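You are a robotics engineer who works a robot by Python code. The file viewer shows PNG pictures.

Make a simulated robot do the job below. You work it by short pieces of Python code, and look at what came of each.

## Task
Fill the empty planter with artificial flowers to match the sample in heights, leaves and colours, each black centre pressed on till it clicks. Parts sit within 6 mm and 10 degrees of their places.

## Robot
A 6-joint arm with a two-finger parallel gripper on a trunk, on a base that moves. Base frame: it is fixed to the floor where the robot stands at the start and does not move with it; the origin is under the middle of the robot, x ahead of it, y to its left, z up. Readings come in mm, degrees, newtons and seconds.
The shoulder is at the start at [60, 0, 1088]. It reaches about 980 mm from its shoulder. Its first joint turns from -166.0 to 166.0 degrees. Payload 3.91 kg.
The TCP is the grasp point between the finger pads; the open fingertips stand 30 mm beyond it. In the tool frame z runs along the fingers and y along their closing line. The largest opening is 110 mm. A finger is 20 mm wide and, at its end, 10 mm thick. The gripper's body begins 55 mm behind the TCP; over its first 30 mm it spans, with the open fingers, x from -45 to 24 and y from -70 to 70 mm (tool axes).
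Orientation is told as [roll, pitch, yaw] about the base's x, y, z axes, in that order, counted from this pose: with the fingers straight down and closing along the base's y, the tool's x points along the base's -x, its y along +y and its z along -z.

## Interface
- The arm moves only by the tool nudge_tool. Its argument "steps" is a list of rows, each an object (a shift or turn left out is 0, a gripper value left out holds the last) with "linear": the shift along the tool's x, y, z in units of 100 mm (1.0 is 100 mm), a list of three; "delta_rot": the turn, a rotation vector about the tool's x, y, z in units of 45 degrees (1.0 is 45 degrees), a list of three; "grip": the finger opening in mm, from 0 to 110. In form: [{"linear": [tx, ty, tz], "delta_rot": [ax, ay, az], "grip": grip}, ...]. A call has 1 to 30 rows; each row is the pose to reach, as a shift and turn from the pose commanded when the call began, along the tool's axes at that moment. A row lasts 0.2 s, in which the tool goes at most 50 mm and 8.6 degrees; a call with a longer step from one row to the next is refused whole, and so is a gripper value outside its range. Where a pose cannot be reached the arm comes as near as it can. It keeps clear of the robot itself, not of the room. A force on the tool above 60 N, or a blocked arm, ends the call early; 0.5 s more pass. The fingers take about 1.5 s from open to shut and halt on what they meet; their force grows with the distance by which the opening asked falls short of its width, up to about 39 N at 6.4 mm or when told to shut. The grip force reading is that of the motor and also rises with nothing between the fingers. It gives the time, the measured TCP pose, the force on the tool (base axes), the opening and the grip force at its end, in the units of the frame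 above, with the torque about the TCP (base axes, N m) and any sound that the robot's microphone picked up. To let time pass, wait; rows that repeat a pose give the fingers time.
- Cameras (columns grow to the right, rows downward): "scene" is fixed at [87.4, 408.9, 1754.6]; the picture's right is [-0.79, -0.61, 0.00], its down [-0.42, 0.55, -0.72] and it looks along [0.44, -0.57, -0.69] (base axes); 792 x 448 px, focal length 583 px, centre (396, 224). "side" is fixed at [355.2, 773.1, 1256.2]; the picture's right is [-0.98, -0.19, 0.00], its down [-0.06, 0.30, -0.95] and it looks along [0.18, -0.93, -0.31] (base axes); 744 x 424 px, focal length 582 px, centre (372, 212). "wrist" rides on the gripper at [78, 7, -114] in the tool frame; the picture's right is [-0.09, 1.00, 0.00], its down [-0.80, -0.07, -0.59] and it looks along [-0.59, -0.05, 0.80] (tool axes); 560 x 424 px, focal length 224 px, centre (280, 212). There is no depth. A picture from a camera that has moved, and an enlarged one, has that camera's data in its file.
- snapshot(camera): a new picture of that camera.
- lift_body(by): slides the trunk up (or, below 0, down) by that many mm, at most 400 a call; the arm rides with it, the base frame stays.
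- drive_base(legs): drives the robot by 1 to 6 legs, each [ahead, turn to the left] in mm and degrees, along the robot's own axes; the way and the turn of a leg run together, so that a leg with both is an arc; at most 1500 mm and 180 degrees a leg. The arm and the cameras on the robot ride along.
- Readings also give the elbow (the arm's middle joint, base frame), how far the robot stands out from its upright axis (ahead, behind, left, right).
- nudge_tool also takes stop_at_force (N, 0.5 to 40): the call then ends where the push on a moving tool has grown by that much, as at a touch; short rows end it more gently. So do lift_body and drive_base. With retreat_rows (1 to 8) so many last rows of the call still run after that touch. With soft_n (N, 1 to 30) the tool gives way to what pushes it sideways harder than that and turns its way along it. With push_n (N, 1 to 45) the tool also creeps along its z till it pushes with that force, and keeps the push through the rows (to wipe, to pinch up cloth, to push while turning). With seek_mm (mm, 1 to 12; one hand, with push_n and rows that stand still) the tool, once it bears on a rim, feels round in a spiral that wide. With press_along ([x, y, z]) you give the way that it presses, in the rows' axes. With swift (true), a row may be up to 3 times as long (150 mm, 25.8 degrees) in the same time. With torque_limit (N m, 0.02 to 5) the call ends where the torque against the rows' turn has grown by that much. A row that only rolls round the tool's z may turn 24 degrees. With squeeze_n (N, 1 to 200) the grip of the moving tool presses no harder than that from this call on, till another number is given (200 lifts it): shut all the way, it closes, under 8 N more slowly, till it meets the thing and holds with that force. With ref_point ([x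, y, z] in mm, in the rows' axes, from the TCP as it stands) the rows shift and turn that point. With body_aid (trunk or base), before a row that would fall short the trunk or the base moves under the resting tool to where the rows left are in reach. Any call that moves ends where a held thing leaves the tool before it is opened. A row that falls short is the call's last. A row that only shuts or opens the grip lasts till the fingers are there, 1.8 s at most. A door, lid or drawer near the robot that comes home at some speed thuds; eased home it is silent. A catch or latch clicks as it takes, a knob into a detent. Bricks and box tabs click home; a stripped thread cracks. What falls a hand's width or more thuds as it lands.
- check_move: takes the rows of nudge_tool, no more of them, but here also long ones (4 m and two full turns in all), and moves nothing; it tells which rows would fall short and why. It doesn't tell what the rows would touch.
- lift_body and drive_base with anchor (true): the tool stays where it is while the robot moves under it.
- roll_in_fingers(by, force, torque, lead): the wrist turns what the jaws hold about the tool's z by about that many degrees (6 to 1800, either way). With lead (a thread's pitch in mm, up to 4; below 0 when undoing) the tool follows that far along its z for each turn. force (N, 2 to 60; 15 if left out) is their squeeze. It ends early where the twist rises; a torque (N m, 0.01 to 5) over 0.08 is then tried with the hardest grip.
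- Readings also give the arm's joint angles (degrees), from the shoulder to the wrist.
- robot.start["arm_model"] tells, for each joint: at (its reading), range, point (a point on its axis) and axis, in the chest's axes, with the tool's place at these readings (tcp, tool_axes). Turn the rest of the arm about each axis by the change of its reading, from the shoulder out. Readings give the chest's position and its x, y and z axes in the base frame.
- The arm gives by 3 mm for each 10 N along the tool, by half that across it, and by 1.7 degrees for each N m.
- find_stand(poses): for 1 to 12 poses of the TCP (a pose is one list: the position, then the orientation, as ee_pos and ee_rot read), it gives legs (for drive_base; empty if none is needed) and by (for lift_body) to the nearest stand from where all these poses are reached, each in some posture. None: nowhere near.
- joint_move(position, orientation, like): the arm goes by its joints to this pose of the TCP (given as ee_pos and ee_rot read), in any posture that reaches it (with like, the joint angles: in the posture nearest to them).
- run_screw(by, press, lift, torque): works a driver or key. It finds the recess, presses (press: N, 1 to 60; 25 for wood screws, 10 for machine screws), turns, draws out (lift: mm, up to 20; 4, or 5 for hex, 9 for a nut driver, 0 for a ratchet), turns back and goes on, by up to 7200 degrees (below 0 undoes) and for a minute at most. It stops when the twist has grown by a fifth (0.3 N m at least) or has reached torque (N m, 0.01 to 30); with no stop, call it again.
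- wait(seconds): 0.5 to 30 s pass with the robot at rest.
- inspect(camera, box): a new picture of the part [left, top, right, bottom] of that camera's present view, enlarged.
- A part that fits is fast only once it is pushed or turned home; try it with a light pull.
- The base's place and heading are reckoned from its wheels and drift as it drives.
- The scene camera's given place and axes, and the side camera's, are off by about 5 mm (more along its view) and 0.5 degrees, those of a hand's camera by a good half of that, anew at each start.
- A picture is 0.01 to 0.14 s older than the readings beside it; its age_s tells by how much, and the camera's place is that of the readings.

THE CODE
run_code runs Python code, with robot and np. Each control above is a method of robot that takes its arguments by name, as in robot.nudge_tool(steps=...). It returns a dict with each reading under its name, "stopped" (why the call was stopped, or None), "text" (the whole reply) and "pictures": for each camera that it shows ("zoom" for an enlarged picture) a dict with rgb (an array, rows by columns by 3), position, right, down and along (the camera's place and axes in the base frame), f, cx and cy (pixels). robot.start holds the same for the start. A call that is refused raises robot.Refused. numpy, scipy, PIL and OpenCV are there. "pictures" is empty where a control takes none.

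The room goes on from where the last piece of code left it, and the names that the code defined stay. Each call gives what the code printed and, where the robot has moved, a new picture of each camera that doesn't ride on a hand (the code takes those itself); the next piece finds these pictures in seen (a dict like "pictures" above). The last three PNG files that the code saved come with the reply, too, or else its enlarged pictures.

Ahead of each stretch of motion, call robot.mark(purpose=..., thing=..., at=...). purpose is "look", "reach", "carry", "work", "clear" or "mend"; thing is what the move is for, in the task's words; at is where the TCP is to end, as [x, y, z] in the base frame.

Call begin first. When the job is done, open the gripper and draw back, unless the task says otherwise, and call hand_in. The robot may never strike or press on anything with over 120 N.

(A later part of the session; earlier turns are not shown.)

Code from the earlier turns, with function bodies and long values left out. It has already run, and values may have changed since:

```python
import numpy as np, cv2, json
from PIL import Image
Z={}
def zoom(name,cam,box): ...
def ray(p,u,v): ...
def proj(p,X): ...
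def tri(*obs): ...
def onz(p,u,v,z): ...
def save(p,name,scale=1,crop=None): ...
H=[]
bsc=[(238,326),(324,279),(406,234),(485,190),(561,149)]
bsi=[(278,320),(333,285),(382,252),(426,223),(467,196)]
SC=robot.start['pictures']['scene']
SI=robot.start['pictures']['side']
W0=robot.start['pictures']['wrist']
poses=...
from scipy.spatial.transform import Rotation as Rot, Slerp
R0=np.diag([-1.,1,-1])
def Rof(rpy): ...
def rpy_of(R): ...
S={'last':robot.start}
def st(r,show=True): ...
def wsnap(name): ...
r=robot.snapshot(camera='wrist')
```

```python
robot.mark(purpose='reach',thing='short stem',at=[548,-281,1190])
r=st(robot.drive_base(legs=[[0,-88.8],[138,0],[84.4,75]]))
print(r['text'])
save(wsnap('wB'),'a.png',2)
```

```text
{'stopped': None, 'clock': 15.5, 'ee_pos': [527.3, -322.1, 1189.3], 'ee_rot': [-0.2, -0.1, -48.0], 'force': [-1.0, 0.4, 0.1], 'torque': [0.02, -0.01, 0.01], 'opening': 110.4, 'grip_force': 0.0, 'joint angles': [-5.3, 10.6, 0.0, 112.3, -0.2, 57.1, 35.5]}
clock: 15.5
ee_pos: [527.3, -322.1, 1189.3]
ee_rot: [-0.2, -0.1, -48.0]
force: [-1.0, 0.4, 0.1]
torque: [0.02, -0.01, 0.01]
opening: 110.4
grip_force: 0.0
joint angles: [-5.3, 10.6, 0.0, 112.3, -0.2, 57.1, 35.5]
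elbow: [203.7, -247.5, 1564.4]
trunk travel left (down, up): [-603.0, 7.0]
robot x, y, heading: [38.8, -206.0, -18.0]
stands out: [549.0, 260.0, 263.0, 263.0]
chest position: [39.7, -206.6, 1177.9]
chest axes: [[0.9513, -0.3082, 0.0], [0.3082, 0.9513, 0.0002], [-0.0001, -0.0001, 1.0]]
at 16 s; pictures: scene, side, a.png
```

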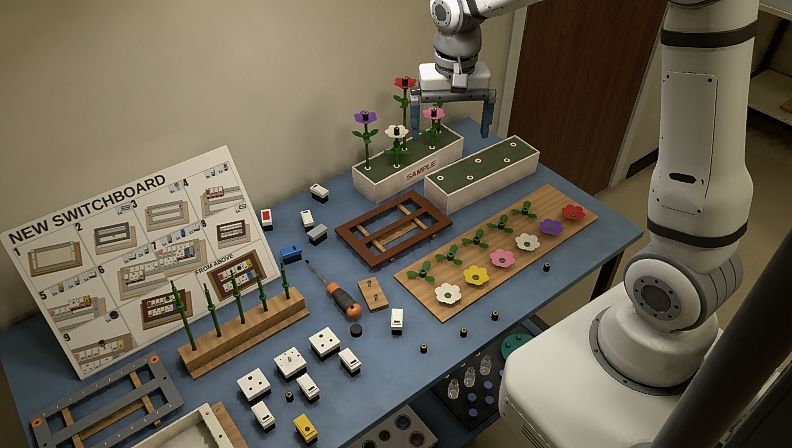

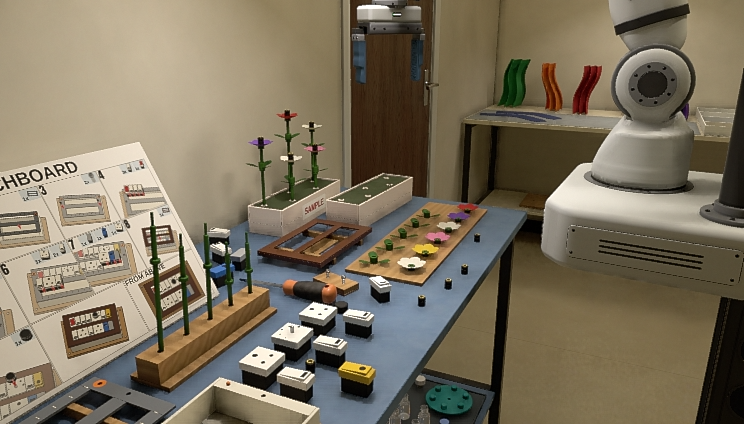

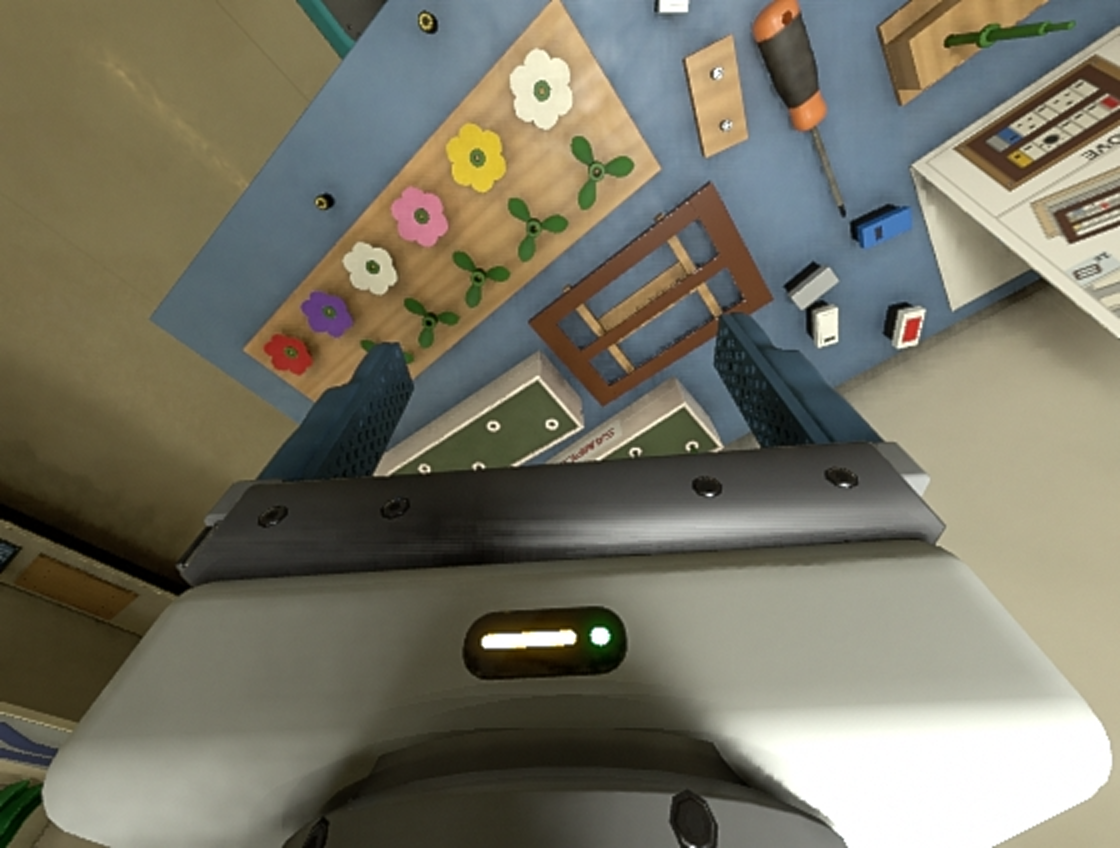

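```python
from scipy.optimize import least_squares
SIZE={'scene':(792,448),'side':(744,424),'wrist':(560,424)}
def camR(p):
    R=np.stack([p['right'],p['down'],p['along']],1);U,_,V=np.linalg.svd(R);return U@V
# nominal wrist mount from the start picture and wA, wB
for n in('wA','wB'):
    p=Z[n];t,R=p['ee'];print(np.round(R.T@(p['position']-t),2),np.round(R.T@camR(p),4).tolist())
def zat(cam,u,v,k=6):
    W,Hh=SIZE[cam];w,h=W/k,Hh/k
    l=min(max(u-w/2,0),W-w);t=min(max(v-h/2,0),Hh-h)
    return robot.inspect(camera=cam,box=[int(l),int(t),int(l)+int(w),int(t)+int(h)])['pictures']['zoom']
BASE={'scene':SC,'side':SI}
def tozoom(pb,pz,u,v): return ((u-pb['cx'])/pb['f']*pz['f']+pz['cx'],(v-pb['cy'])/pb['f']*pz['f']+pz['cy'])
def norm(p,u,v): return np.array([(u-p['cx'])/p['f'],(v-p['cy'])/p['f']])
def montage(tiles,name,cols=6,sz=180):
    rows=(len(tiles)+cols-1)//cols;M=np.zeros((rows*sz,cols*sz,3),np.uint8)
    for i,t in enumerate(tiles): M[i//cols*sz:(i//cols+1)*sz,i%cols*sz:(i%cols+1)*sz]=t
    Image.fromarray(M).save(name)
def tile(p,u,v,half,lab='',sz=180,marks=(),gain=1):
    s=sz/(2*half);A=np.array([[s,0,-(u-half)*s+0.5*s-0.5],[0,s,-(v-half)*s+0.5*s-0.5]])
    im=p['rgb']
    if gain!=1: im=(255*(im/255.)**(1/gain)).astype(np.uint8)
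    t=cv2.warpAffine(im,A,(sz,sz),flags=cv2.INTER_CUBIC)
    for m in marks:
        x,y=(m[0]-u+half)*s-.5,(m[1]-v+half)*s-.5
        cv2.drawMarker(t,(int(round(x)),int(round(y))),m[2] if len(m)>2 else (255,0,255),cv2.MARKER_CROSS,9,1)
    cv2.putText(t,lab,(2,12),0,0.45,(255,255,255),1);return t
WBf={'L0':(598,172),'L1':(534,228),'L2':(478,277),'L3':(430,321),'P0':(542,91),'P1':(478,157),'P2':(421,216),'P3':(372,267),'P4':(329,312),'P5':(291,353),'C0':(321,201),'C1':(427,19),'H0':(552,424),'H1':(493,426),'T4':(1074,24)}
tl=[];WBz={}
for k,(u,v) in WBf.items():
    pz=zat('wrist',u/2,v/2);WBz[k]=pz;uu,vv=tozoom(Z['wB'],pz,u/2,v/2);tl.append(tile(pz,uu,vv,40,k,marks=[(uu,vv)]))
montage(tl,'a.png');save(tl[0],'b.png');save(tl[0],'c.png')
```

```text
[  78.1    6.7 -113.2] [[-0.0896, -0.8006, -0.5925], [0.996, -0.0714, -0.0542], [0.0011, -0.595, 0.8038]]
[  77.8    6.6 -114.8] [[-0.092, -0.8008, -0.5919], [0.9958, -0.075, -0.0534], [-0.0017, -0.5943, 0.8043]]
at 16 s; pictures: a.png, b.png, c.png
```

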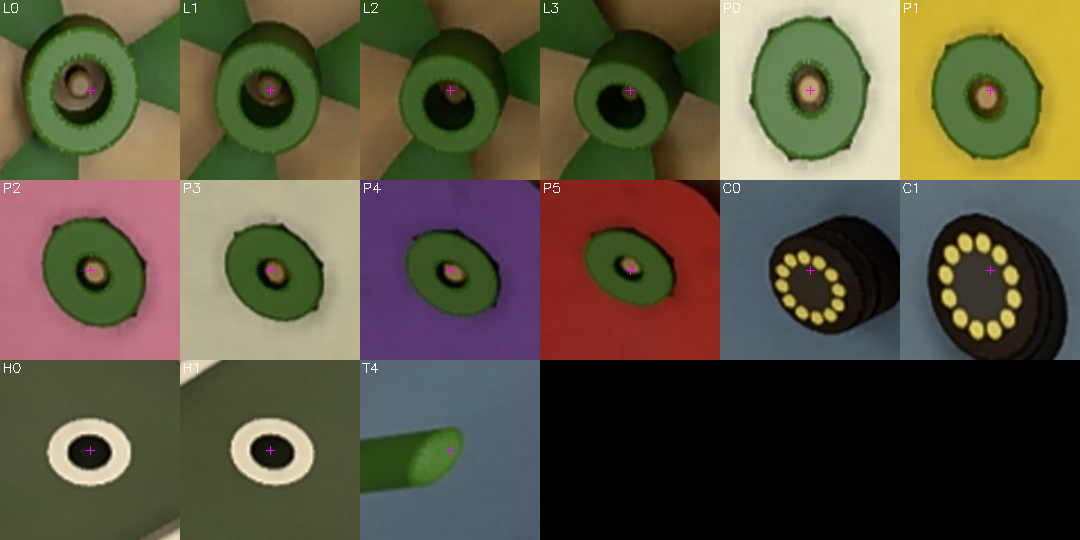

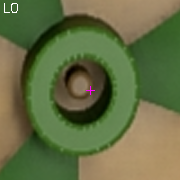

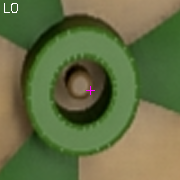

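```python
P0={'L0':[558.4,-299.2,811.4],'L1':[538.4,-375.6,811.7],'L2':[518.9,-453.9,811],'L3':[500.2,-532.4,811.3],'L4':[480.7,-610.2,811.3],
'P0':[479.1,-277.8,806.7],'P1':[459.4,-356.3,806.4],'P2':[440.5,-435.7,806],'P3':[421.6,-514.6,805.3],'P4':[401.9,-591.7,805.8],'P5':[382.8,-671.8,804.9],
'C0':[355.2,-480.7,807.3],'C1':[375.5,-293.8,808.6],'C2':[403.2,-220.8,808.2],'C3':[443.7,-141.5,809.7],'C4':[575.4,90.3,808.1],
'T0':[763.1,135,1029.5],'T1':[754.7,86.4,983.4],'T2':[741.5,37.9,984.3],'T3':[733.8,-7.6,938.1],'T4':[720.6,-55.6,939.1],
'S0':[848.7,-462,1012.8],'S1':[797.6,-515.1,966.6],'S2':[825.5,-583.5,1057],'S3':[773.2,-634.2,966.3],'S4':[800.9,-702.9,1011]}
for i,h in enumerate(H): P0['H%d'%i]=h
P0={k:np.array(v,float) for k,v in P0.items()}
FZ={};FC={}
for cam,nm in(('scene','a.png'),('side','b.png')):
    tl=[]
    for k,X in P0.items():
        u,v=proj(BASE[cam],X);pz=zat(cam,u,v);FZ[cam,k]=pz;uu,vv=proj(pz,X);FC[cam,k]=(uu,vv);tl.append(tile(pz,uu,vv,40,k,marks=[(uu,vv)],sz=160,gain=1.3))
    montage(tl,nm,cols=8,sz=160)
```

```text
at 16 s; pictures: a.png, b.png
```

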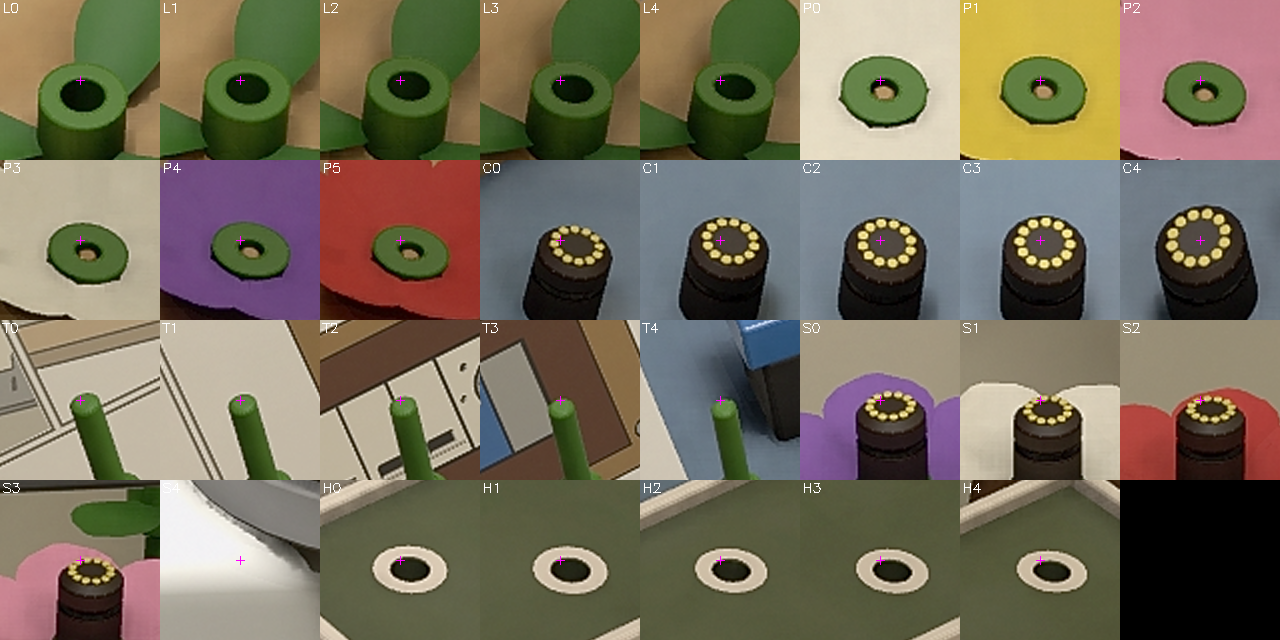

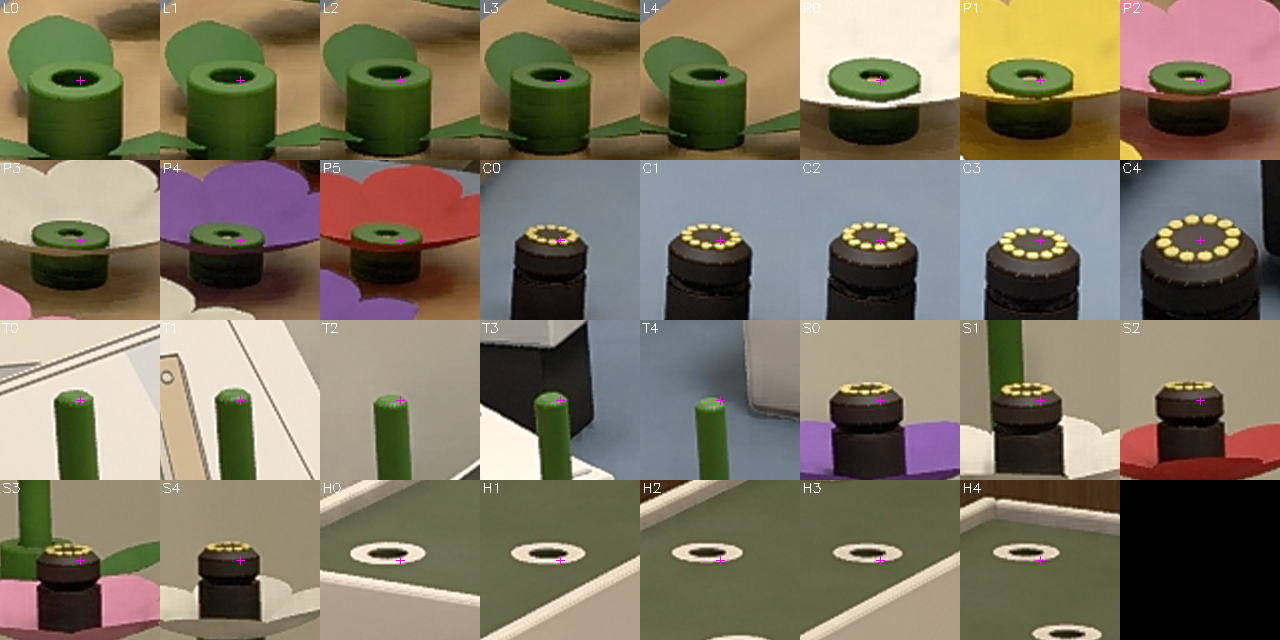

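```python
from scipy import ndimage as ndi
msc=dict(L0=(82.5,95),L1=(87,88),L2=(88,86),L3=(92,89),L4=(94,88),P0=(84,89),P1=(83,88),P2=(86,91),P3=(88,91),P4=(91,88.5),P5=(90,90),C0=(97,85),C1=(91,81),C2=(87,83),C3=(85,83),C4=(82,77),T0=(85,84),T1=(83,84),T2=(83,85),T3=(82,88),T4=(84,88),S0=(90,87),S1=(88,90),S2=(91,89),S3=(91,91),H0=(90,89.5),H1=(90,90),H2=(91,90.5),H3=(92,91),H4=(92,91))
msi=dict(L0=(74,78),L1=(71,76),L2=(69,73),L3=(69,75),L4=(67,75),P0=(74,74),P1=(69,74),P2=(70,75),P3=(70,73),P4=(67,74),P5=(65,73),C0=(72,75),C1=(71,77),C2=(73,76),C3=(74,83),C4=(79,78),T0=(74,76),T1=(73,74),T2=(71,79),T3=(71,78),T4=(70,82),S0=(66,68),S1=(67,69),S2=(69,66),S3=(68,70),S4=(68,67),H0=(68,73),H1=(68,73),H2=(67,72.5),H3=(67,72.5),H4=(66,72))
mw=dict(L0=(82.5,93),L1=(87.5,98.5),L2=(90.5,104),L3=(81,105.5),P0=(89,88),P1=(86,96),P2=(94,92),P3=(94,92),P4=(92,92),P5=(90,86),C0=(90,107),C1=(79,106),H0=(89.5,92),H1=(92,92),T4=(76,96))
def blob(p,u,v,kind,half=35):
    x0,y0=max(int(u-half),0),max(int(v-half),0);im=p['rgb'][y0:int(v+half),x0:int(u+half)].astype(np.float32)
    k=4;im=cv2.resize(im,None,fx=k,fy=k,interpolation=cv2.INTER_CUBIC)
    if kind=='yellow':
        s=(im[...,0]+im[...,1])/2-im[...,2];m=(s>0.62*np.percentile(s,99.7))&(im[...,1]>0.72*im[...,0])&(im[...,1]>0.6*np.percentile(im[...,1][s>0.62*np.percentile(s,99.7)],90))
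        m=ndi.binary_opening(m,iterations=2)
    elif kind=='ring':
        s=im[...,0];m=s>(np.percentile(s,98)+np.median(s))/2
        lab,n=ndi.label(ndi.binary_fill_holes(ndi.binary_closing(m,iterations=4)));l=lab[int((v-y0)*k),int((u-x0)*k)]
        if l==0: return None
        m=lab==l
    ys,xs=np.nonzero(m);hull=cv2.convexHull(np.stack([xs,ys],1).astype(np.float32));M=cv2.moments(hull)
    return x0+(M['m10']/M['m00']+.5)/k,y0+(M['m01']/M['m00']+.5)/k
OBS=[] # (view, point, xn, yn, sigma(rad))
VIEW={'scene':SC,'side':SI,'wB':Z['wB']}
def addobs(view,k,pz,u,v,spx):
    global OBS
    OBS=[o for o in OBS if not(o[0]==view and o[1]==k)]
    OBS.append((view,k,*norm(pz,u,v),spx/pz['f']))
def refine(pz,k,u,v,half=30):
    b=None
    if k[0]=='C': b=blob(pz,u,v,'yellow',half)
    if k[0]=='H': b=blob(pz,u,v,'ring',half)
    if b is not None and np.hypot(b[0]-u,b[1]-v)<2.5: return b[0],b[1],0.3
    if k[0] in 'CH': print('no auto',k,b,u,v)
    return u,v,0.7
for cam,m in(('scene',msc),('side',msi)):
    for k,(a,b) in m.items():
        u,v=FC[cam,k][0]+(a+.5-80)/2,FC[cam,k][1]+(b+.5-80)/2
        u2,v2,s=refine(FZ[cam,k],k,u,v);addobs(cam,k,FZ[cam,k],u2,v2,s)
        if k[0] in'CH':print(cam,k,round(u2-u,2),round(v2-v,2),end=' | ')
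for k,(a,b) in mw.items():
    uu,vv=tozoom(Z['wB'],WBz[k],WBf[k][0]/2,WBf[k][1]/2);u,v=uu+(a+.5-90)/2.25,vv+(b+.5-90)/2.25
    u2,v2,s=refine(WBz[k],k,u,v,32);addobs('wB',k,WBz[k],u2,v2,s)
PT={k:v.copy() for k,v in P0.items()}
CAL={'scene':np.zeros(7),'side':np.zeros(7),'wrist':np.zeros(7),'G':np.zeros(3)};WN={}
TOOLOBS=[] # (view, tool-frame point, wrist view giving the pose, xn, yn, sigma)
MT=np.array([78,6.7,-114.]);MR=Rot.from_matrix(np.array([[-0.0905,-0.8007,-0.5922],[0.9959,-0.0725,-0.0537],[0,-0.5947,0.8040]])).as_matrix()
def rv(a): return Rot.from_rotvec(np.radians(a)).as_matrix()
def toolpose(p,n=None):
    R=camR(p)@MR.T;t=p['position']-R@MT
    if n is not None: t=t+n[:3];R=rv(n[3:])@R
    return t,R
def campose(view,C=None,N=None,p=None):
    C=C or CAL;N=WN if N is None else N
    if view in('scene','side'):
        p=VIEW[view];c=C[view];R=camR(p);t=p['position']+R@c[:3];R=R@rv(c[3:6]);G=rv([0,0,C['G'][2]]);o=np.array([40,-206,0])
        return G@(t-o)+o+np.array([C['G'][0],C['G'][1],0]),G@R,1+c[6]/100
    p=p or VIEW[view];c=C['wrist'];t,R=toolpose(p,N.get(view))
    return t+R@(MT+c[:3]),R@MR@rv(c[3:6]),1+c[6]/100
def pn(pose,X):
    d=(np.array(X,float)-pose[0])@pose[1];return pose[2]*d[...,:2]/d[...,2:3]
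def BA(verbose=True):
    keys=sorted({o[1] for o in OBS});wv=sorted({o[0] for o in OBS if o[0] not in('scene','side')})
    def unpack(x):
        C={'scene':x[:7],'side':x[7:14],'wrist':x[14:21],'G':x[21:24]};i=24
        N={w:x[i+6*j:i+6*j+6] for j,w in enumerate(wv)};i+=6*len(wv)
        return C,N,{k:x[i+3*j:i+3*j+3] for j,k in enumerate(keys)}
    x0=np.concatenate([CAL['scene'],CAL['side'],CAL['wrist'],CAL['G']]+[WN.get(w,np.zeros(6)) for w in wv]+[PT[k] for k in keys])
    def res(x,split=False):
        C,N,P=unpack(x);po={v:campose(v,C,N) for v in ['scene','side']+wv}
        r=[(pn(po[o[0]],P[o[1]])-o[2:4])/o[4] for o in OBS]
        if split: return r
        for c in('scene','side'): r.append(C[c]/[4,4,8,.4,.4,.4,.3])
        r.append(C['wrist']/[2.5,2.5,3,.3,.3,.3,.3]);r.append(C['G']/[30,30,3])
        for w in wv: r.append(N[w]/[.45,.45,.45,.1,.1,.1])
        for g in 'LPCH':
            zs=np.array([P[k][2] for k in keys if k[0]==g and len(k)==2]);r.append((zs-zs.mean())/.15)
        for Xt,xn,s in TOOLOBS:
            c=C['wrist'];r.append((pn((MT+c[:3],MR@rv(c[3:6]),1+c[6]/100),Xt)-xn)/s)
        for k in keys: r.append((P[k]-PT[k])/200)
        return np.concatenate(r)
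    s=least_squares(res,x0,loss='soft_l1',f_scale=2.5,x_scale='jac')
    C,N,P=unpack(s.x);CAL.update(C);WN.update(N);PT.update(P)
    if verbose:
        print('cost',round(s.cost,1),len(OBS));[print(k,np.round(v,2).tolist()) for k,v in CAL.items()];[print(k,np.round(v,2).tolist()) for k,v in N.items() if k in wv[-8:]]
        print([(o[0],o[1],np.round(r,1).tolist()) for o,r in zip(OBS,res(s.x,True)) if np.abs(r).max()>2.5])
BA()
for k in sorted(PT):print(k,PT[k],end='; ')
```

```text
scene C0 -0.28 0.09 | scene C1 -0.49 -0.13 | scene C2 -0.25 -0.12 | scene C3 -0.16 -0.2 | scene C4 -1.94 0.23 | scene H0 -0.19 -0.26 | scene H1 -0.07 -0.15 | scene H2 -0.07 -0.23 | scene H3 -0.06 -0.14 | scene H4 -0.21 -0.03 | side C0 -0.03 -0.25 | side C1 -0.21 -0.34 | side C2 0.36 0.06 | side C3 -0.33 0.02 | side C4 -0.44 -0.18 | side H0 -0.33 -0.06 | side H1 -0.18 -0.09 | side H2 -0.05 -0.18 | side H3 0.15 0.01 | side H4 -0.05 -0.13 | cost 6.6 76
scene [1.68, 1.81, -2.66, -0.03, -0.27, -0.27, 0.01]
side [-2.19, -1.38, 1.52, 0.06, 0.3, -0.18, -0.14]
wrist [-0.1, 0.04, 0.26, 0.06, 0.18, 0.13, 0.04]
G [-5.86, -0.96, -0.16]
wB [0.0, -0.0, -0.01, 0.02, -0.02, 0.0]
[]
C0 [ 345.3 -471.6  816.1]; C1 [ 366.7 -287.4  816.2]; C2 [ 394.  -214.   816.1]; C3 [ 434.7 -135.9  816.1]; C4 [565.2  95.3 816.1]; H0 [ 669.7 -528.   860.9]; H1 [ 613.6 -573.3  860.9]; H2 [ 633.8 -642.4  860.9]; H3 [ 577.7 -687.7  860.9]; H4 [ 598.  -756.9  860.9]; L0 [ 546.2 -287.3  820.7]; L1 [ 527.1 -364.8  820.7]; L2 [ 507.8 -442.3  820.7]; L3 [ 488.7 -520.1  820.7]; L4 [ 469.5 -597.6  820.7]; P0 [ 468.5 -267.9  816. ]; P1 [ 449.3 -345.3  816. ]; P2 [ 430.1 -423.1  816. ]; P3 [ 411.  -500.6  816. ]; P4 [ 391.7 -578.2  816. ]; P5 [ 372.7 -655.8  816. ]; S0 [ 833.6 -449.3 1020. ]; S1 [ 782.2 -500.1  975. ]; S2 [ 809.4 -567.6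 1064.7]; S3 [ 757.5 -617.4  975. ]; S4 [ 790.9 -706.7 1016.2]; T0 [ 751.   139.8 1034.1]; T1 [742.3  92.1 989.2]; T2 [729.8  43.7 989.3]; T3 [721.4  -0.6 944.3]; T4 [708.9 -49.  944.3];
at 16 s; pictures: none, as the robot has not moved
```

```python
def cproj(view,pz,X):
    n=pn(campose(view,p=pz),X);return n*pz['f']+[pz['cx'],pz['cy']]
def cray(view,pz,u,v):
    t,R,s=campose(view,p=pz);n=norm(pz,u,v)/s;d=R@np.array([*n,1]);return t,d/np.linalg.norm(d)
def ctri(*obs):
    A=np.zeros((3,3));b=np.zeros(3);rs=[]
    for w,p,u,v in obs:
        o,d=cray(w,p,u,v);M=np.eye(3)-np.outer(d,d);A+=M;b+=M@o;rs.append((o,M))
    X=np.linalg.solve(A,b);return X,[round(float(np.linalg.norm(M@(X-o))),2) for o,M in rs]
def conz(w,p,u,v,z):
    o,d=cray(w,p,u,v);return o+d*(z-o[2])/d[2]
def camof(view): return view if view in('scene','side') else 'wrist'
def look(view,X,k=6):
    pb=VIEW[view];u,v=cproj(view,pb,X);return zat(camof(view),u,v,k)
def elev(view,pz,X0,half_w,zlo,zhi,ppm=8,gain=1.4,grid=5,axis=(0,0,1)):
    # rectify onto the upright plane through X0 that faces the camera
    t=campose(view,p=pz)[0];az=np.array(axis,float);az/=np.linalg.norm(az);d=np.array(X0)-t;e=np.cross(d,az);e/=np.linalg.norm(e)
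    xs=(np.arange(int(2*half_w*ppm))+.5)/ppm-half_w;zs=zhi-(np.arange(int((zhi-zlo)*ppm))+.5)/ppm
    G=np.array(X0)+xs[None,:,None]*e+zs[:,None,None]*az;uv=(cproj(view,pz,G)-.5).astype(np.float32)
    im=cv2.remap((255*(pz['rgb']/255.)**(1/gain)).astype(np.uint8),uv[...,0],uv[...,1],cv2.INTER_CUBIC)
    if grid:
        for z in np.arange(np.ceil(zlo/grid)*grid,zhi,grid):
            y=int((zhi-z)*ppm);cv2.line(im,(0,y),(8,y),(255,255,0),1);cv2.line(im,(int(half_w*ppm)-1,y),(int(half_w*ppm)+1,y),(255,0,255),1)
            if z%(2*grid)==0: cv2.putText(im,'%d'%z,(10,y+4),0,.4,(255,255,0),1)
    return im,e
ims=[]
for k in('T4','T3'):
    pz=look('side',PT[k]-[0,0,55],4.5);ims.append(elev('side',pz,PT[k],15,-115,5)[0])
for k in('S1','S3'):
    pz=look('side',PT[k]-[0,0,55],6);ims.append(elev('side',pz,PT[k],15,-115,5)[0])
pz=look('side',PT['C3'],6);ims.append(elev('side',pz,PT['C3'],12,-115,5)[0])
save(np.hstack(ims),'a.png')
ims=[]
for k in('L0','P0','C3'):
    pz=look('side',PT[k],6);ims.append(elev('side',pz,PT[k],42 if k!='C3' else 15,-28,18,ppm=7)[0])
save(np.hstack(ims),'b.png')
```

```text
at 16 s; pictures: a.png, b.png
```

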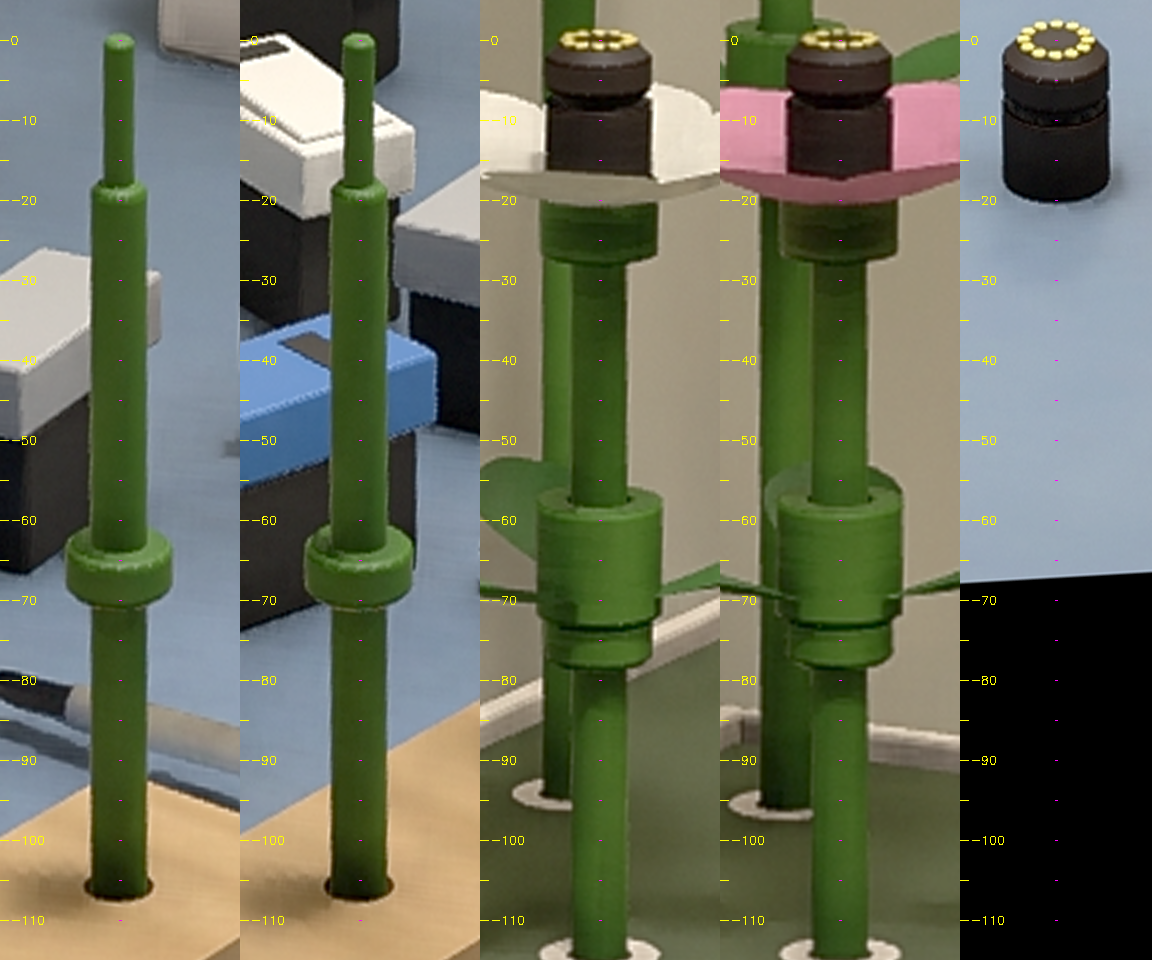

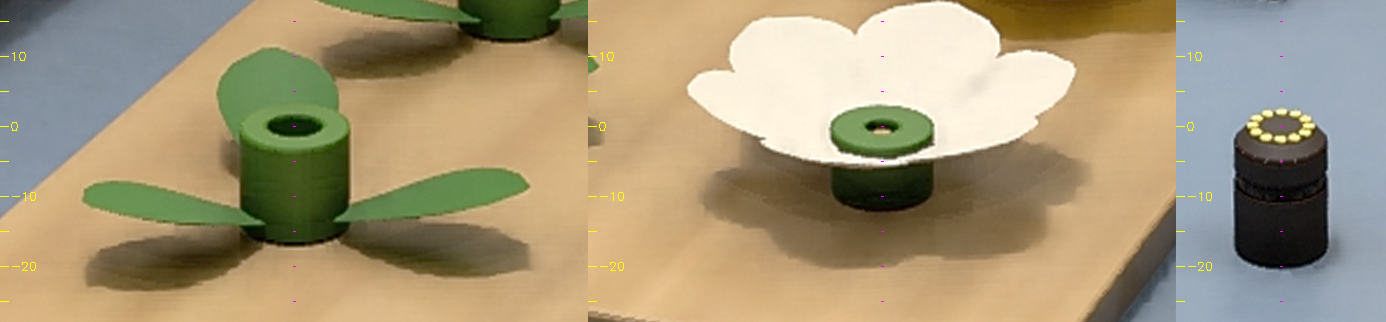

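```python
def topv(view,pz,X0,zf,R=42,ppm=3.5,gain=1.4,lab='',rays=()):
    n=int(2*R*ppm);g=(np.arange(n)+.5)/ppm-R;xx,yy=np.meshgrid(g,-g);rr=np.hypot(xx,yy)
    G=np.array(X0)+np.stack([xx,yy,zf(rr)],-1);uv=(cproj(view,pz,G)-.5).astype(np.float32)
    im=cv2.remap((255*(pz['rgb']/255.)**(1/gain)).astype(np.uint8),uv[...,0],uv[...,1],cv2.INTER_CUBIC)
    c=n/2
    for a in range(0,360,10):
        d=np.array([np.cos(np.radians(a)),-np.sin(np.radians(a))]);cv2.line(im,tuple((c+d*(R-(3 if a%30==0 else 1.5))*ppm).astype(int)),tuple((c+d*R*ppm).astype(int)),(255,255,0),1)
    for a in rays:
        d=np.array([np.cos(np.radians(a)),-np.sin(np.radians(a))]);cv2.line(im,(int(c),int(c)),tuple((c+d*R*ppm).astype(int)),(255,0,255),1)
    cv2.putText(im,lab,(2,12),0,.45,(255,255,255),1);return im
pw=look('wB',PT['L0'],4);ps=look('scene',PT['L0']);pi=look('side',PT['L0'])
zl=lambda r:-11.5+np.clip(r-8,0,None)*0.27
t=[topv('wB',pw,PT['L0'],zl),topv('scene',ps,PT['L0'],zl),topv('side',pi,PT['L0'],zl)]
zp=lambda r:-2+np.clip(r-7,0,None)*0.40
pw=look('wB',PT['P0'],4);ps=look('scene',PT['P0']);pi=look('side',PT['P0'])
t2=[topv('wB',pw,PT['P0'],zp),topv('scene',ps,PT['P0'],zp),topv('side',pi,PT['P0'],zp)]
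save(np.vstack([np.hstack(t),np.hstack(t2)]),'a.png')
X,e=ctri(('scene',Z['s5'],494,50),('side',Z['s2'],441,131));print(X,e);PT['S4']=X
for k in range(5): print(k,PT['S%d'%k])
rows=[[],[],[]]
for k in range(5):
    X=PT['S%d'%k];ps=Z['s5'] if k in(2,4) else Z['s4']
    rows[0].append(topv('scene',ps,X-[0,0,57.7],zl,ppm=3,lab='S%d'%k));rows[1].append(topv('side',look('side',X-[0,0,60]),X-[0,0,57.7],zl,ppm=3));rows[2].append(topv('scene',ps,X-[0,0,17.7],zp,ppm=3))
save(np.vstack([np.hstack(r) for r in rows]),'b.png')
```

```text
[ 784.8 -684.2 1020. ] [0.1, 0.1]
0 [ 833.6 -449.3 1020. ]
1 [ 782.2 -500.1  975. ]
2 [ 809.4 -567.6 1064.7]
3 [ 757.5 -617.4  975. ]
4 [ 784.8 -684.2 1020. ]
at 16 s; pictures: a.png, b.png
```

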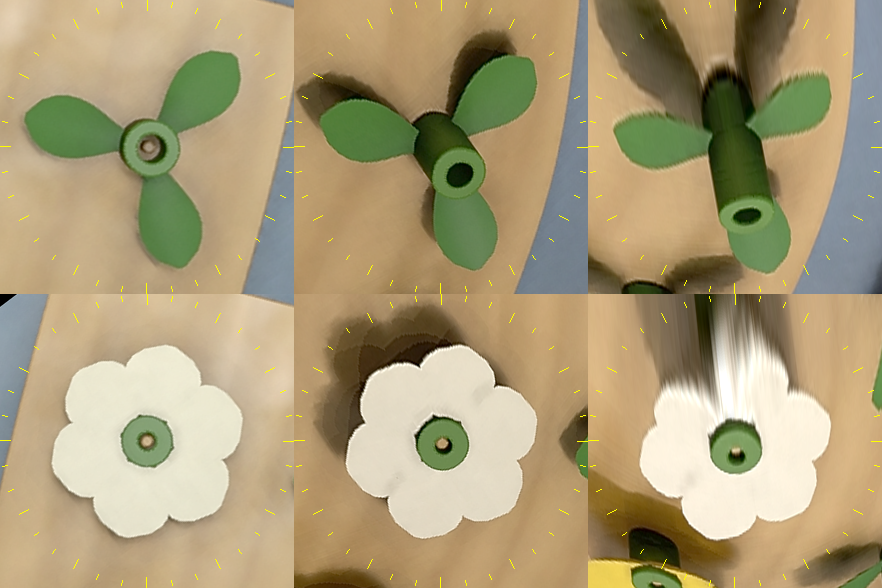

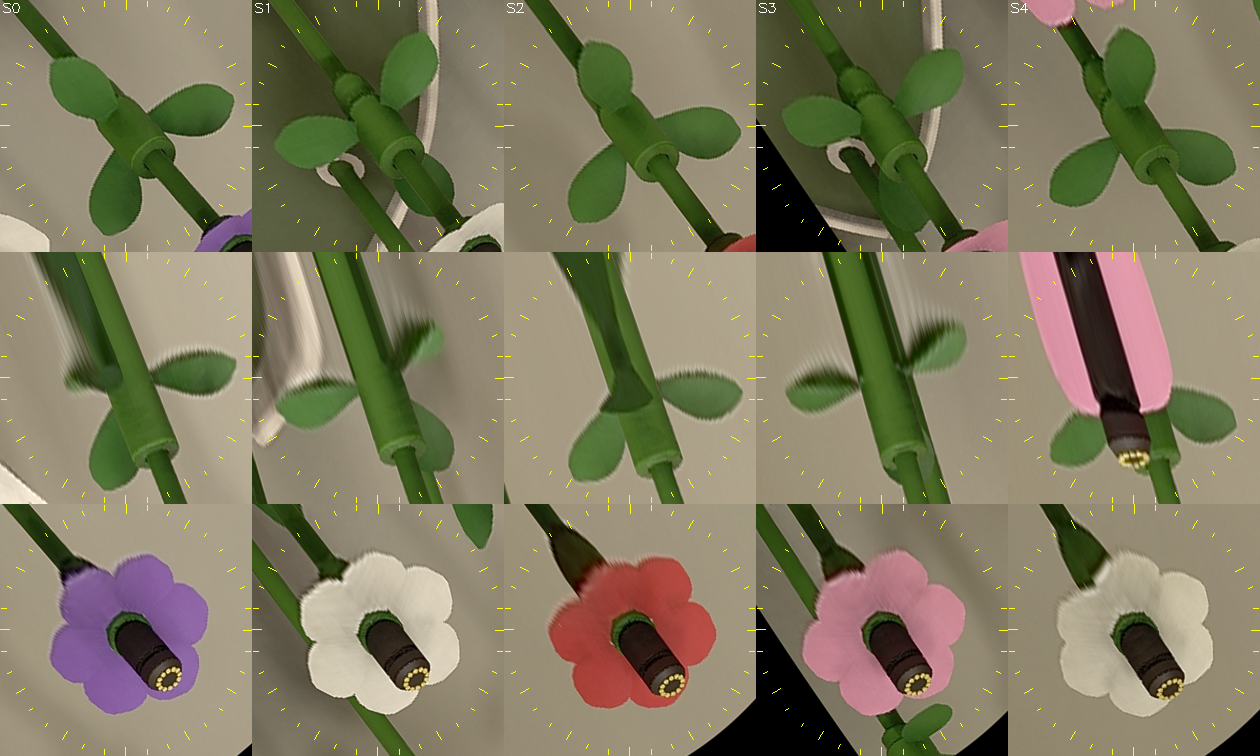

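```python
def spin(view,pz,X0,zf,nf,r0,r1,mask):
    rs=np.arange(r0,r1,.5);an=np.radians(np.arange(0,360,1.));rr,aa=np.meshgrid(rs,an)
    G=np.array(X0)+np.stack([rr*np.cos(aa),rr*np.sin(aa),zf(rr)],-1);uv=(cproj(view,pz,G)-.5).astype(np.float32)
    im=cv2.remap(pz['rgb'],uv[...,0],uv[...,1],cv2.INTER_LINEAR).astype(float);m=mask(im).mean(1)
    c=(m*np.exp(1j*nf*an)).mean();return round((np.degrees(np.angle(c))/nf)%(360/nf),1),round(abs(c),2)
green=lambda im:(im[...,1]>1.25*im[...,0])&(im[...,1]>1.25*im[...,2])
for k in range(5):
    X=PT['L%d'%k];print('L',k,spin('scene',look('scene',X),X,zl,3,24,35,green),spin('wB',look('wB',X,4),X,zl,3,20,35,green))
print('poster',ctri(('scene',SC,227,146),('side',SI,138,142)),ctri(('scene',SC,291,283),('side',SI,222,291)),conz('scene',SC,80,380,799))
for k in range(5):
    print('T',k,PT['T%d'%k],ctri(('scene',Z['rack_sc'],*bsc[k]),('side',Z['rack_si'],*bsi[k])))
def Ry(yaw): return Rof([0,0,yaw])
def cur():
    r=S['last'];return np.array(r['ee_pos'],float),Rof(r['ee_rot'])
CMD={}
def plan(wps,p0,R0_,vmax=44,acc=14,rad=45,vend=None,wmax=7.8):
    # wps: list of (pos, R or None); corners rounded, eased
    P=[np.array(p0,float)]+[np.array(w[0],float) for w in wps]
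    pts=[P[0]];ui=[0.]
    def seg(a,b,ua,ub):
        n=max(int(np.linalg.norm(b-a)/.5),2)
        for t in np.linspace(0,1,n+1)[1:]: pts.append(a+(b-a)*t);ui.append(ua+(ub-ua)*t)
    a,ua=P[0],0.
    for i in range(1,len(P)-1):
        l0,l1=np.linalg.norm(P[i]-P[i-1]),np.linalg.norm(P[i+1]-P[i]);rr=wps[i-1][2] if len(wps[i-1])>2 else rad
        r0=min(rr,l0*(.9 if i==1 else .5));r1=min(rr,l1*(.9 if i==len(P)-2 else .5))
        A=P[i]+(P[i-1]-P[i])*r0/l0;B=P[i]+(P[i+1]-P[i])*r1/l1;uA,uB=i-r0/l0,i+r1/l1
        seg(a,A,ua,uA)
        for t in np.linspace(0,1,max(int((r0+r1)/.5),2)+1)[1:]:
            pts.append((1-t)**2*A+2*t*(1-t)*P[i]+t*t*B);ui.append((1-t)**2*uA+2*t*(1-t)*i+t*t*uB)
        a,ua=B,uB
    seg(a,P[-1],ua,len(P)-1.)
    pts=np.array(pts);ui=np.array(ui);ds=np.linalg.norm(np.diff(pts,axis=0),axis=1);s=np.r_[0,np.cumsum(ds)]
    ks=[0.];kr=[R0_]
    for i,w in enumerate(wps):
        if w[1] is not None: ks.append(np.interp(i+1,ui,s));kr.append(w[1])
    if len(ks)==1 or ks[-1]<s[-1]-1e-6: ks.append(s[-1]+1e-6);kr.append(kr[-1])
    ks=np.array(ks)+np.arange(len(ks))*1e-6
    Rs=Slerp(ks,Rot.from_matrix(np.array(kr)))(np.clip(s,0,ks[-1]));da=np.degrees((Rs[1:]*Rs[:-1].inv()).magnitude())
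    d=np.maximum(np.maximum(ds,da*vmax/wmax),1e-6);v=np.full(len(pts),float(vmax));v[0]=acc*.3;v[-1]=vend or acc*.15
    tg=np.diff(pts,axis=0)/np.maximum(ds,1e-9)[:,None];kap=np.linalg.norm(np.diff(tg,axis=0),axis=1)/np.maximum(ds[1:],.2)
    v[1:-1]=np.minimum(v[1:-1],np.maximum(np.sqrt(1.6*acc/np.maximum(kap,1e-6)),8))
    for i in range(1,len(v)): v[i]=min(v[i],np.sqrt(v[i-1]**2+2*acc*d[i-1]))
    for i in range(len(v)-2,-1,-1): v[i]=min(v[i],np.sqrt(v[i+1]**2+2*acc*.7*d[i]))
    T=np.r_[0,np.cumsum(d/((v[1:]+v[:-1])/2))];n=max(int(np.ceil(T[-1])),1)
    out=[]
    for t in np.linspace(0,T[-1],n+1)[1:]:
        j=min(np.searchsorted(T,t),len(T)-1);out.append((np.array([np.interp(t,T,pts[:,c]) for c in range(3)]),Rs[j].as_matrix(),np.interp(t,T,ui)))
    return out
def rows_of(out,p0,R0_,grips=None):
    rows=[]
    for p,R,u in out:
        r={'linear':(R0_.T@(p-p0)/100).tolist(),'delta_rot':(np.degrees(Rot.from_matrix(R0_.T@R).as_rotvec())/45).tolist()}
        for ug,g in (grips or []):
            if u>=ug: r['grip']=float(g)
        rows.append(r)
    return rows
def go(wps,grips=None,check=False,base=None,kw={},**pk):
    p0,R0_=base or cur();out=plan(wps,p0,R0_,**pk);rows=rows_of(out,p0,R0_,grips)
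    if check: print(len(rows),'rows',robot.check_move(steps=rows[:30])['text']);return
    assert len(rows)<=30,len(rows)
    return st(robot.nudge_tool(steps=rows,**kw))
go([([640,-130,1110],None,120),([709,-49,1040],Ry(-74)),([709,-49,990],Ry(-74))],grips=[(0,30)],check=True)
p0,R_=cur()
for X,y in(([751,140,1075],-74),([753,141,1009],-74),([598,-757,1060],-30),([598,-757,980],-30),([634,-642,1110],-30),([366.7,-287.4,835],-14),([366.7,-287.4,880],-14)):
    print(X,robot.check_move(steps=rows_of([(np.array(X,float),Ry(y),0)],p0,R_))['text'])
```

```text
L 0 (np.float64(45.8), np.float64(0.22)) (np.float64(46.1), np.float64(0.24))
L 1 (np.float64(45.9), np.float64(0.22)) (np.float64(46.1), np.float64(0.23))
L 2 (np.float64(45.8), np.float64(0.21)) (np.float64(46.0), np.float64(0.23))
L 3 (np.float64(45.8), np.float64(0.21)) (np.float64(46.1), np.float64(0.23))
L 4 (np.float64(45.9), np.float64(0.21)) (np.float64(46.0), np.float64(0.12))
poster (array([ 935.2, -138.5, 1062.2]), [1.69, 1.69]) (array([771.8, -99.7, 805.5]), [12.73, 12.73]) [901.6 306.1 799. ]
T 0 [ 751.   139.8 1034.1] (array([758.1, 145.6, 839.7]), [0.06, 0.06])
T 1 [742.3  92.1 989.2] (array([746. ,  96.9, 838.9]), [0.16, 0.16])
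T 2 [729.8  43.7 989.3] (array([733.4,  48.9, 839.5]), [0.07, 0.07])
T 3 [721.4  -0.6 944.3] (array([721.8,   0.1, 838.9]), [0.14, 0.14])
T 4 [708.9 -49.  944.3] (array([708.7, -47.5, 839.6]), [0.28, 0.28])
13 rows every row is in reach
[751, 140, 1075] every row is in reach
[753, 141, 1009] every row is in reach
[598, -757, 1060] every row is in reach
[598, -757, 980] every row is in reach
[634, -642, 1110] every row is in reach
[366.7, -287.4, 835] every row is in reach
[366.7, -287.4, 880] every row is in reach
at 16 s; pictures: scene, side, 135_zoom.png, 136_zoom.png, 137_zoom.png
```

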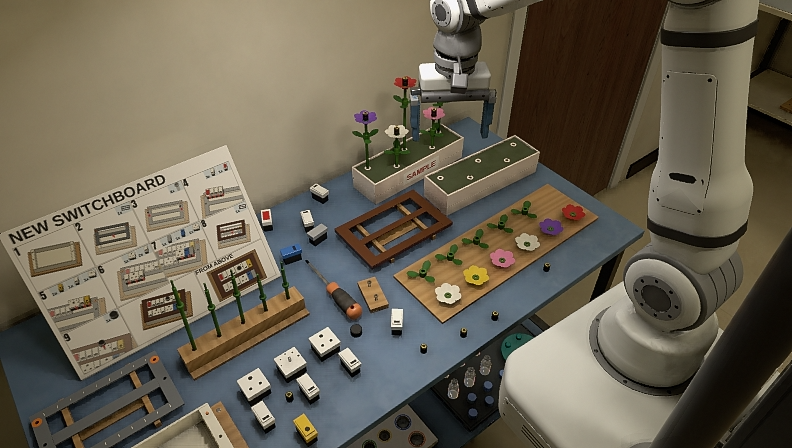

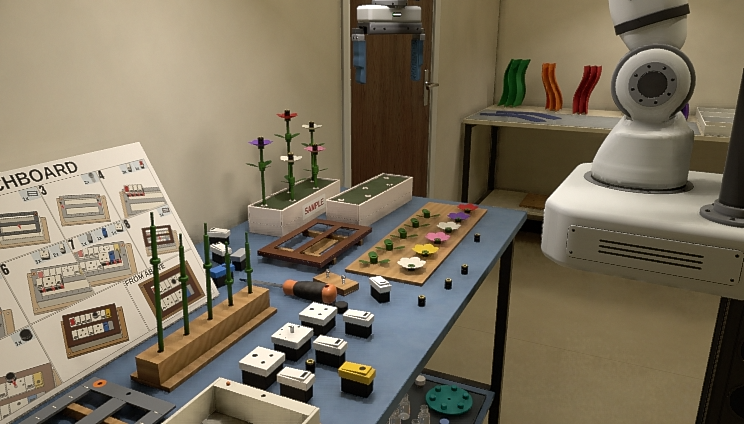

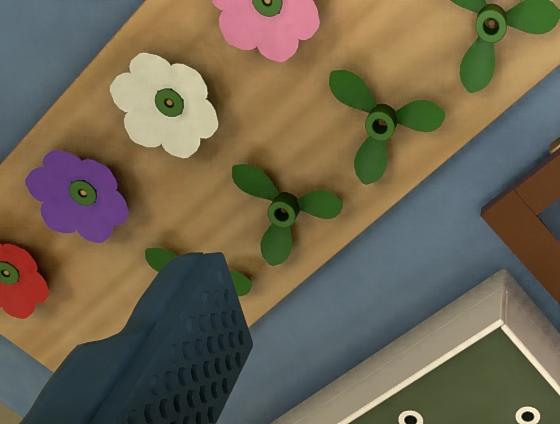

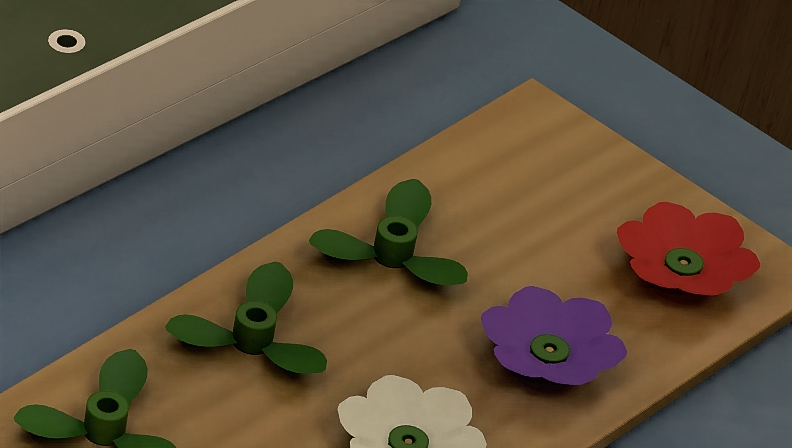

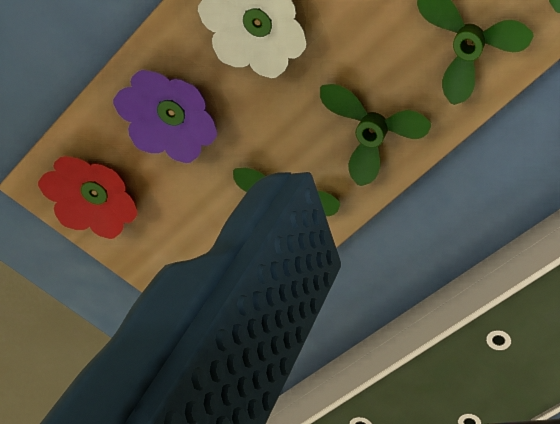

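```python
robot.mark(purpose='reach',thing='short stem',at=[709,-48.5,920])
go([([670,-105,1100],None,120),([709,-49,1040],Ry(-74)),([709,-49,985],Ry(-74))],grips=[(0,30)])
def newview(name):
    p=robot.snapshot(camera='wrist')['pictures']['wrist'];VIEW[name]=p;t,R=toolpose(p);print(name,'tool',np.round(t,2).tolist(),np.round(rpy_of(R),2).tolist(),p['age_s']);return p
p=newview('w1');im=cv2.resize(p['rgb'],None,fx=2,fy=2,interpolation=cv2.INTER_CUBIC)
for k,X in PT.items():
    u,v=cproj('w1',p,X)*2
    if (X-p['position'])@p['along']>0 and 0<u<1120 and 0<v<848: cv2.drawMarker(im,(int(u),int(v)),(255,0,255),cv2.MARKER_CROSS,9,1);cv2.putText(im,k,(int(u)+4,int(v)-4),0,.4,(255,255,0),1)
save(im,'a.png')
```

```text
{'stopped': None, 'clock': 18.5, 'ee_pos': [710.1, -50.1, 985.9], 'ee_rot': [0.2, -0.1, -74.4], 'force': [0.9, 0.0, -0.2], 'torque': [-0.03, -0.01, -0.01], 'opening': 30.1, 'grip_force': 0.0, 'joint angles': [-33.9, 50.2, 0.0, 80.5, -0.1, 49.1, 90.3]}
  + joints allow a turn about the tool's z of [80.0, -260.0]
w1 tool [710.32, -49.15, 985.44] [0.11, -0.04, -74.05] 0.035
at 19 s; pictures: scene, side, a.png
```

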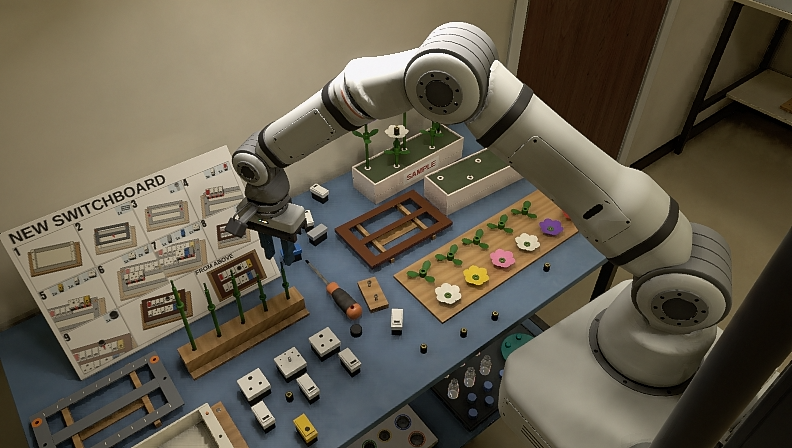

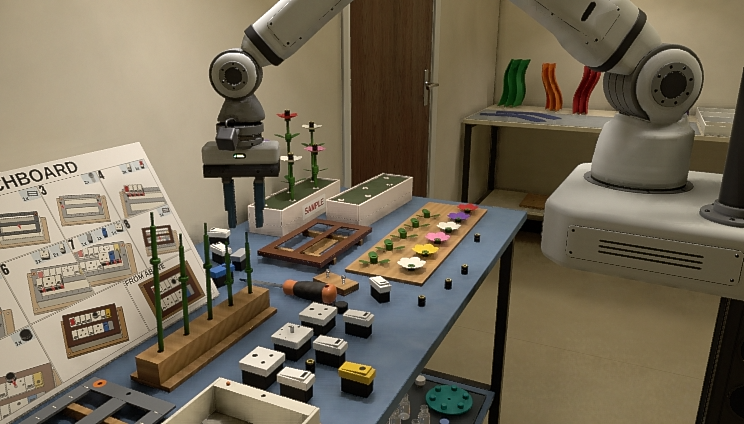

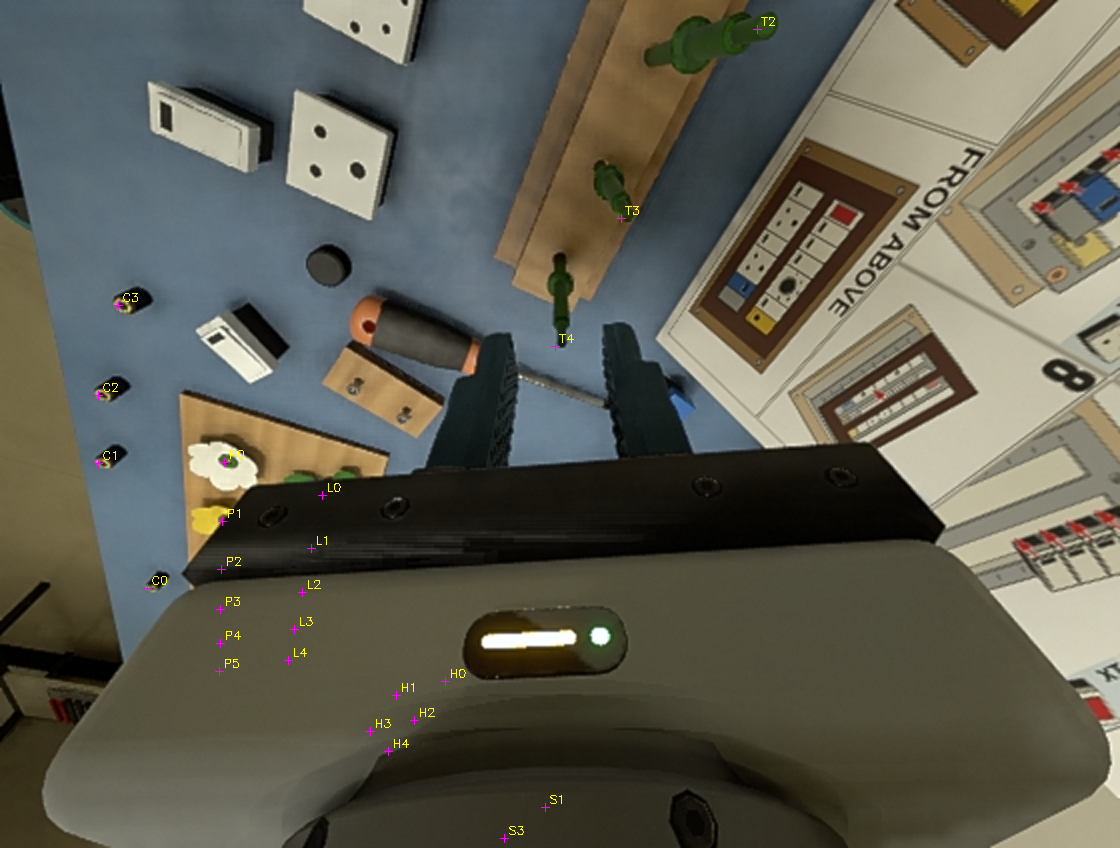

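```python
TL={}
def tiles(view,keys,name='a.png',half=45,sz=180,cols=6,gain=1.4,k=6):
    tl=[]
    for key in keys:
        pz=look(view,PT[key],k);u,v=cproj(view,pz,PT[key]);TL[view,key]=(pz,u,v,sz/(2*half),sz);tl.append(tile(pz,u,v,half,key,sz=sz,marks=[(u,v)],gain=gain))
    if name: montage(tl,name,cols=cols,sz=sz)
    return tl
def take(view,d,auto=True):
    for key,(a,b) in d.items():
        pz,u,v,s,sz=TL[view,key];u,v=u+((a%sz)+.5-sz/2)/s,v+((b%sz)+.5-sz/2)/s
        u2,v2,sg=refine(pz,key,u,v,36) if auto else (u,v,.7);addobs(view,key,pz,u2,v2,sg)
PT['D0']=conz('w1',VIEW['w1'],358/2,170/2,829);PT['D1']=conz('w1',VIEW['w1'],320/2,131/2,829);PT['D2']=conz('w1',VIEW['w1'],316/2,171/2,829)
print(ctri(('w1',VIEW['w1'],358/2,170/2),('scene',Z['rack_sc'],676,278)))
t=tiles('w1',['T2','T3','T4','C0','C1','C2','C3','P0','D0','D1','D2'],None,half=60)+tiles('scene',['D0','D1','D2'],None)+tiles('side',['D0','D1','D2'],None)
montage(t,'a.png')
pf=zat('wrist',280,185,4);save((255*(pf['rgb']/255.)**(1/1.8)).astype(np.uint8),'b.png',2)
```

```text
(array([598.5, -25.1, 830.3]), [1.1, 1.1])
at 19 s; pictures: a.png, b.png
```

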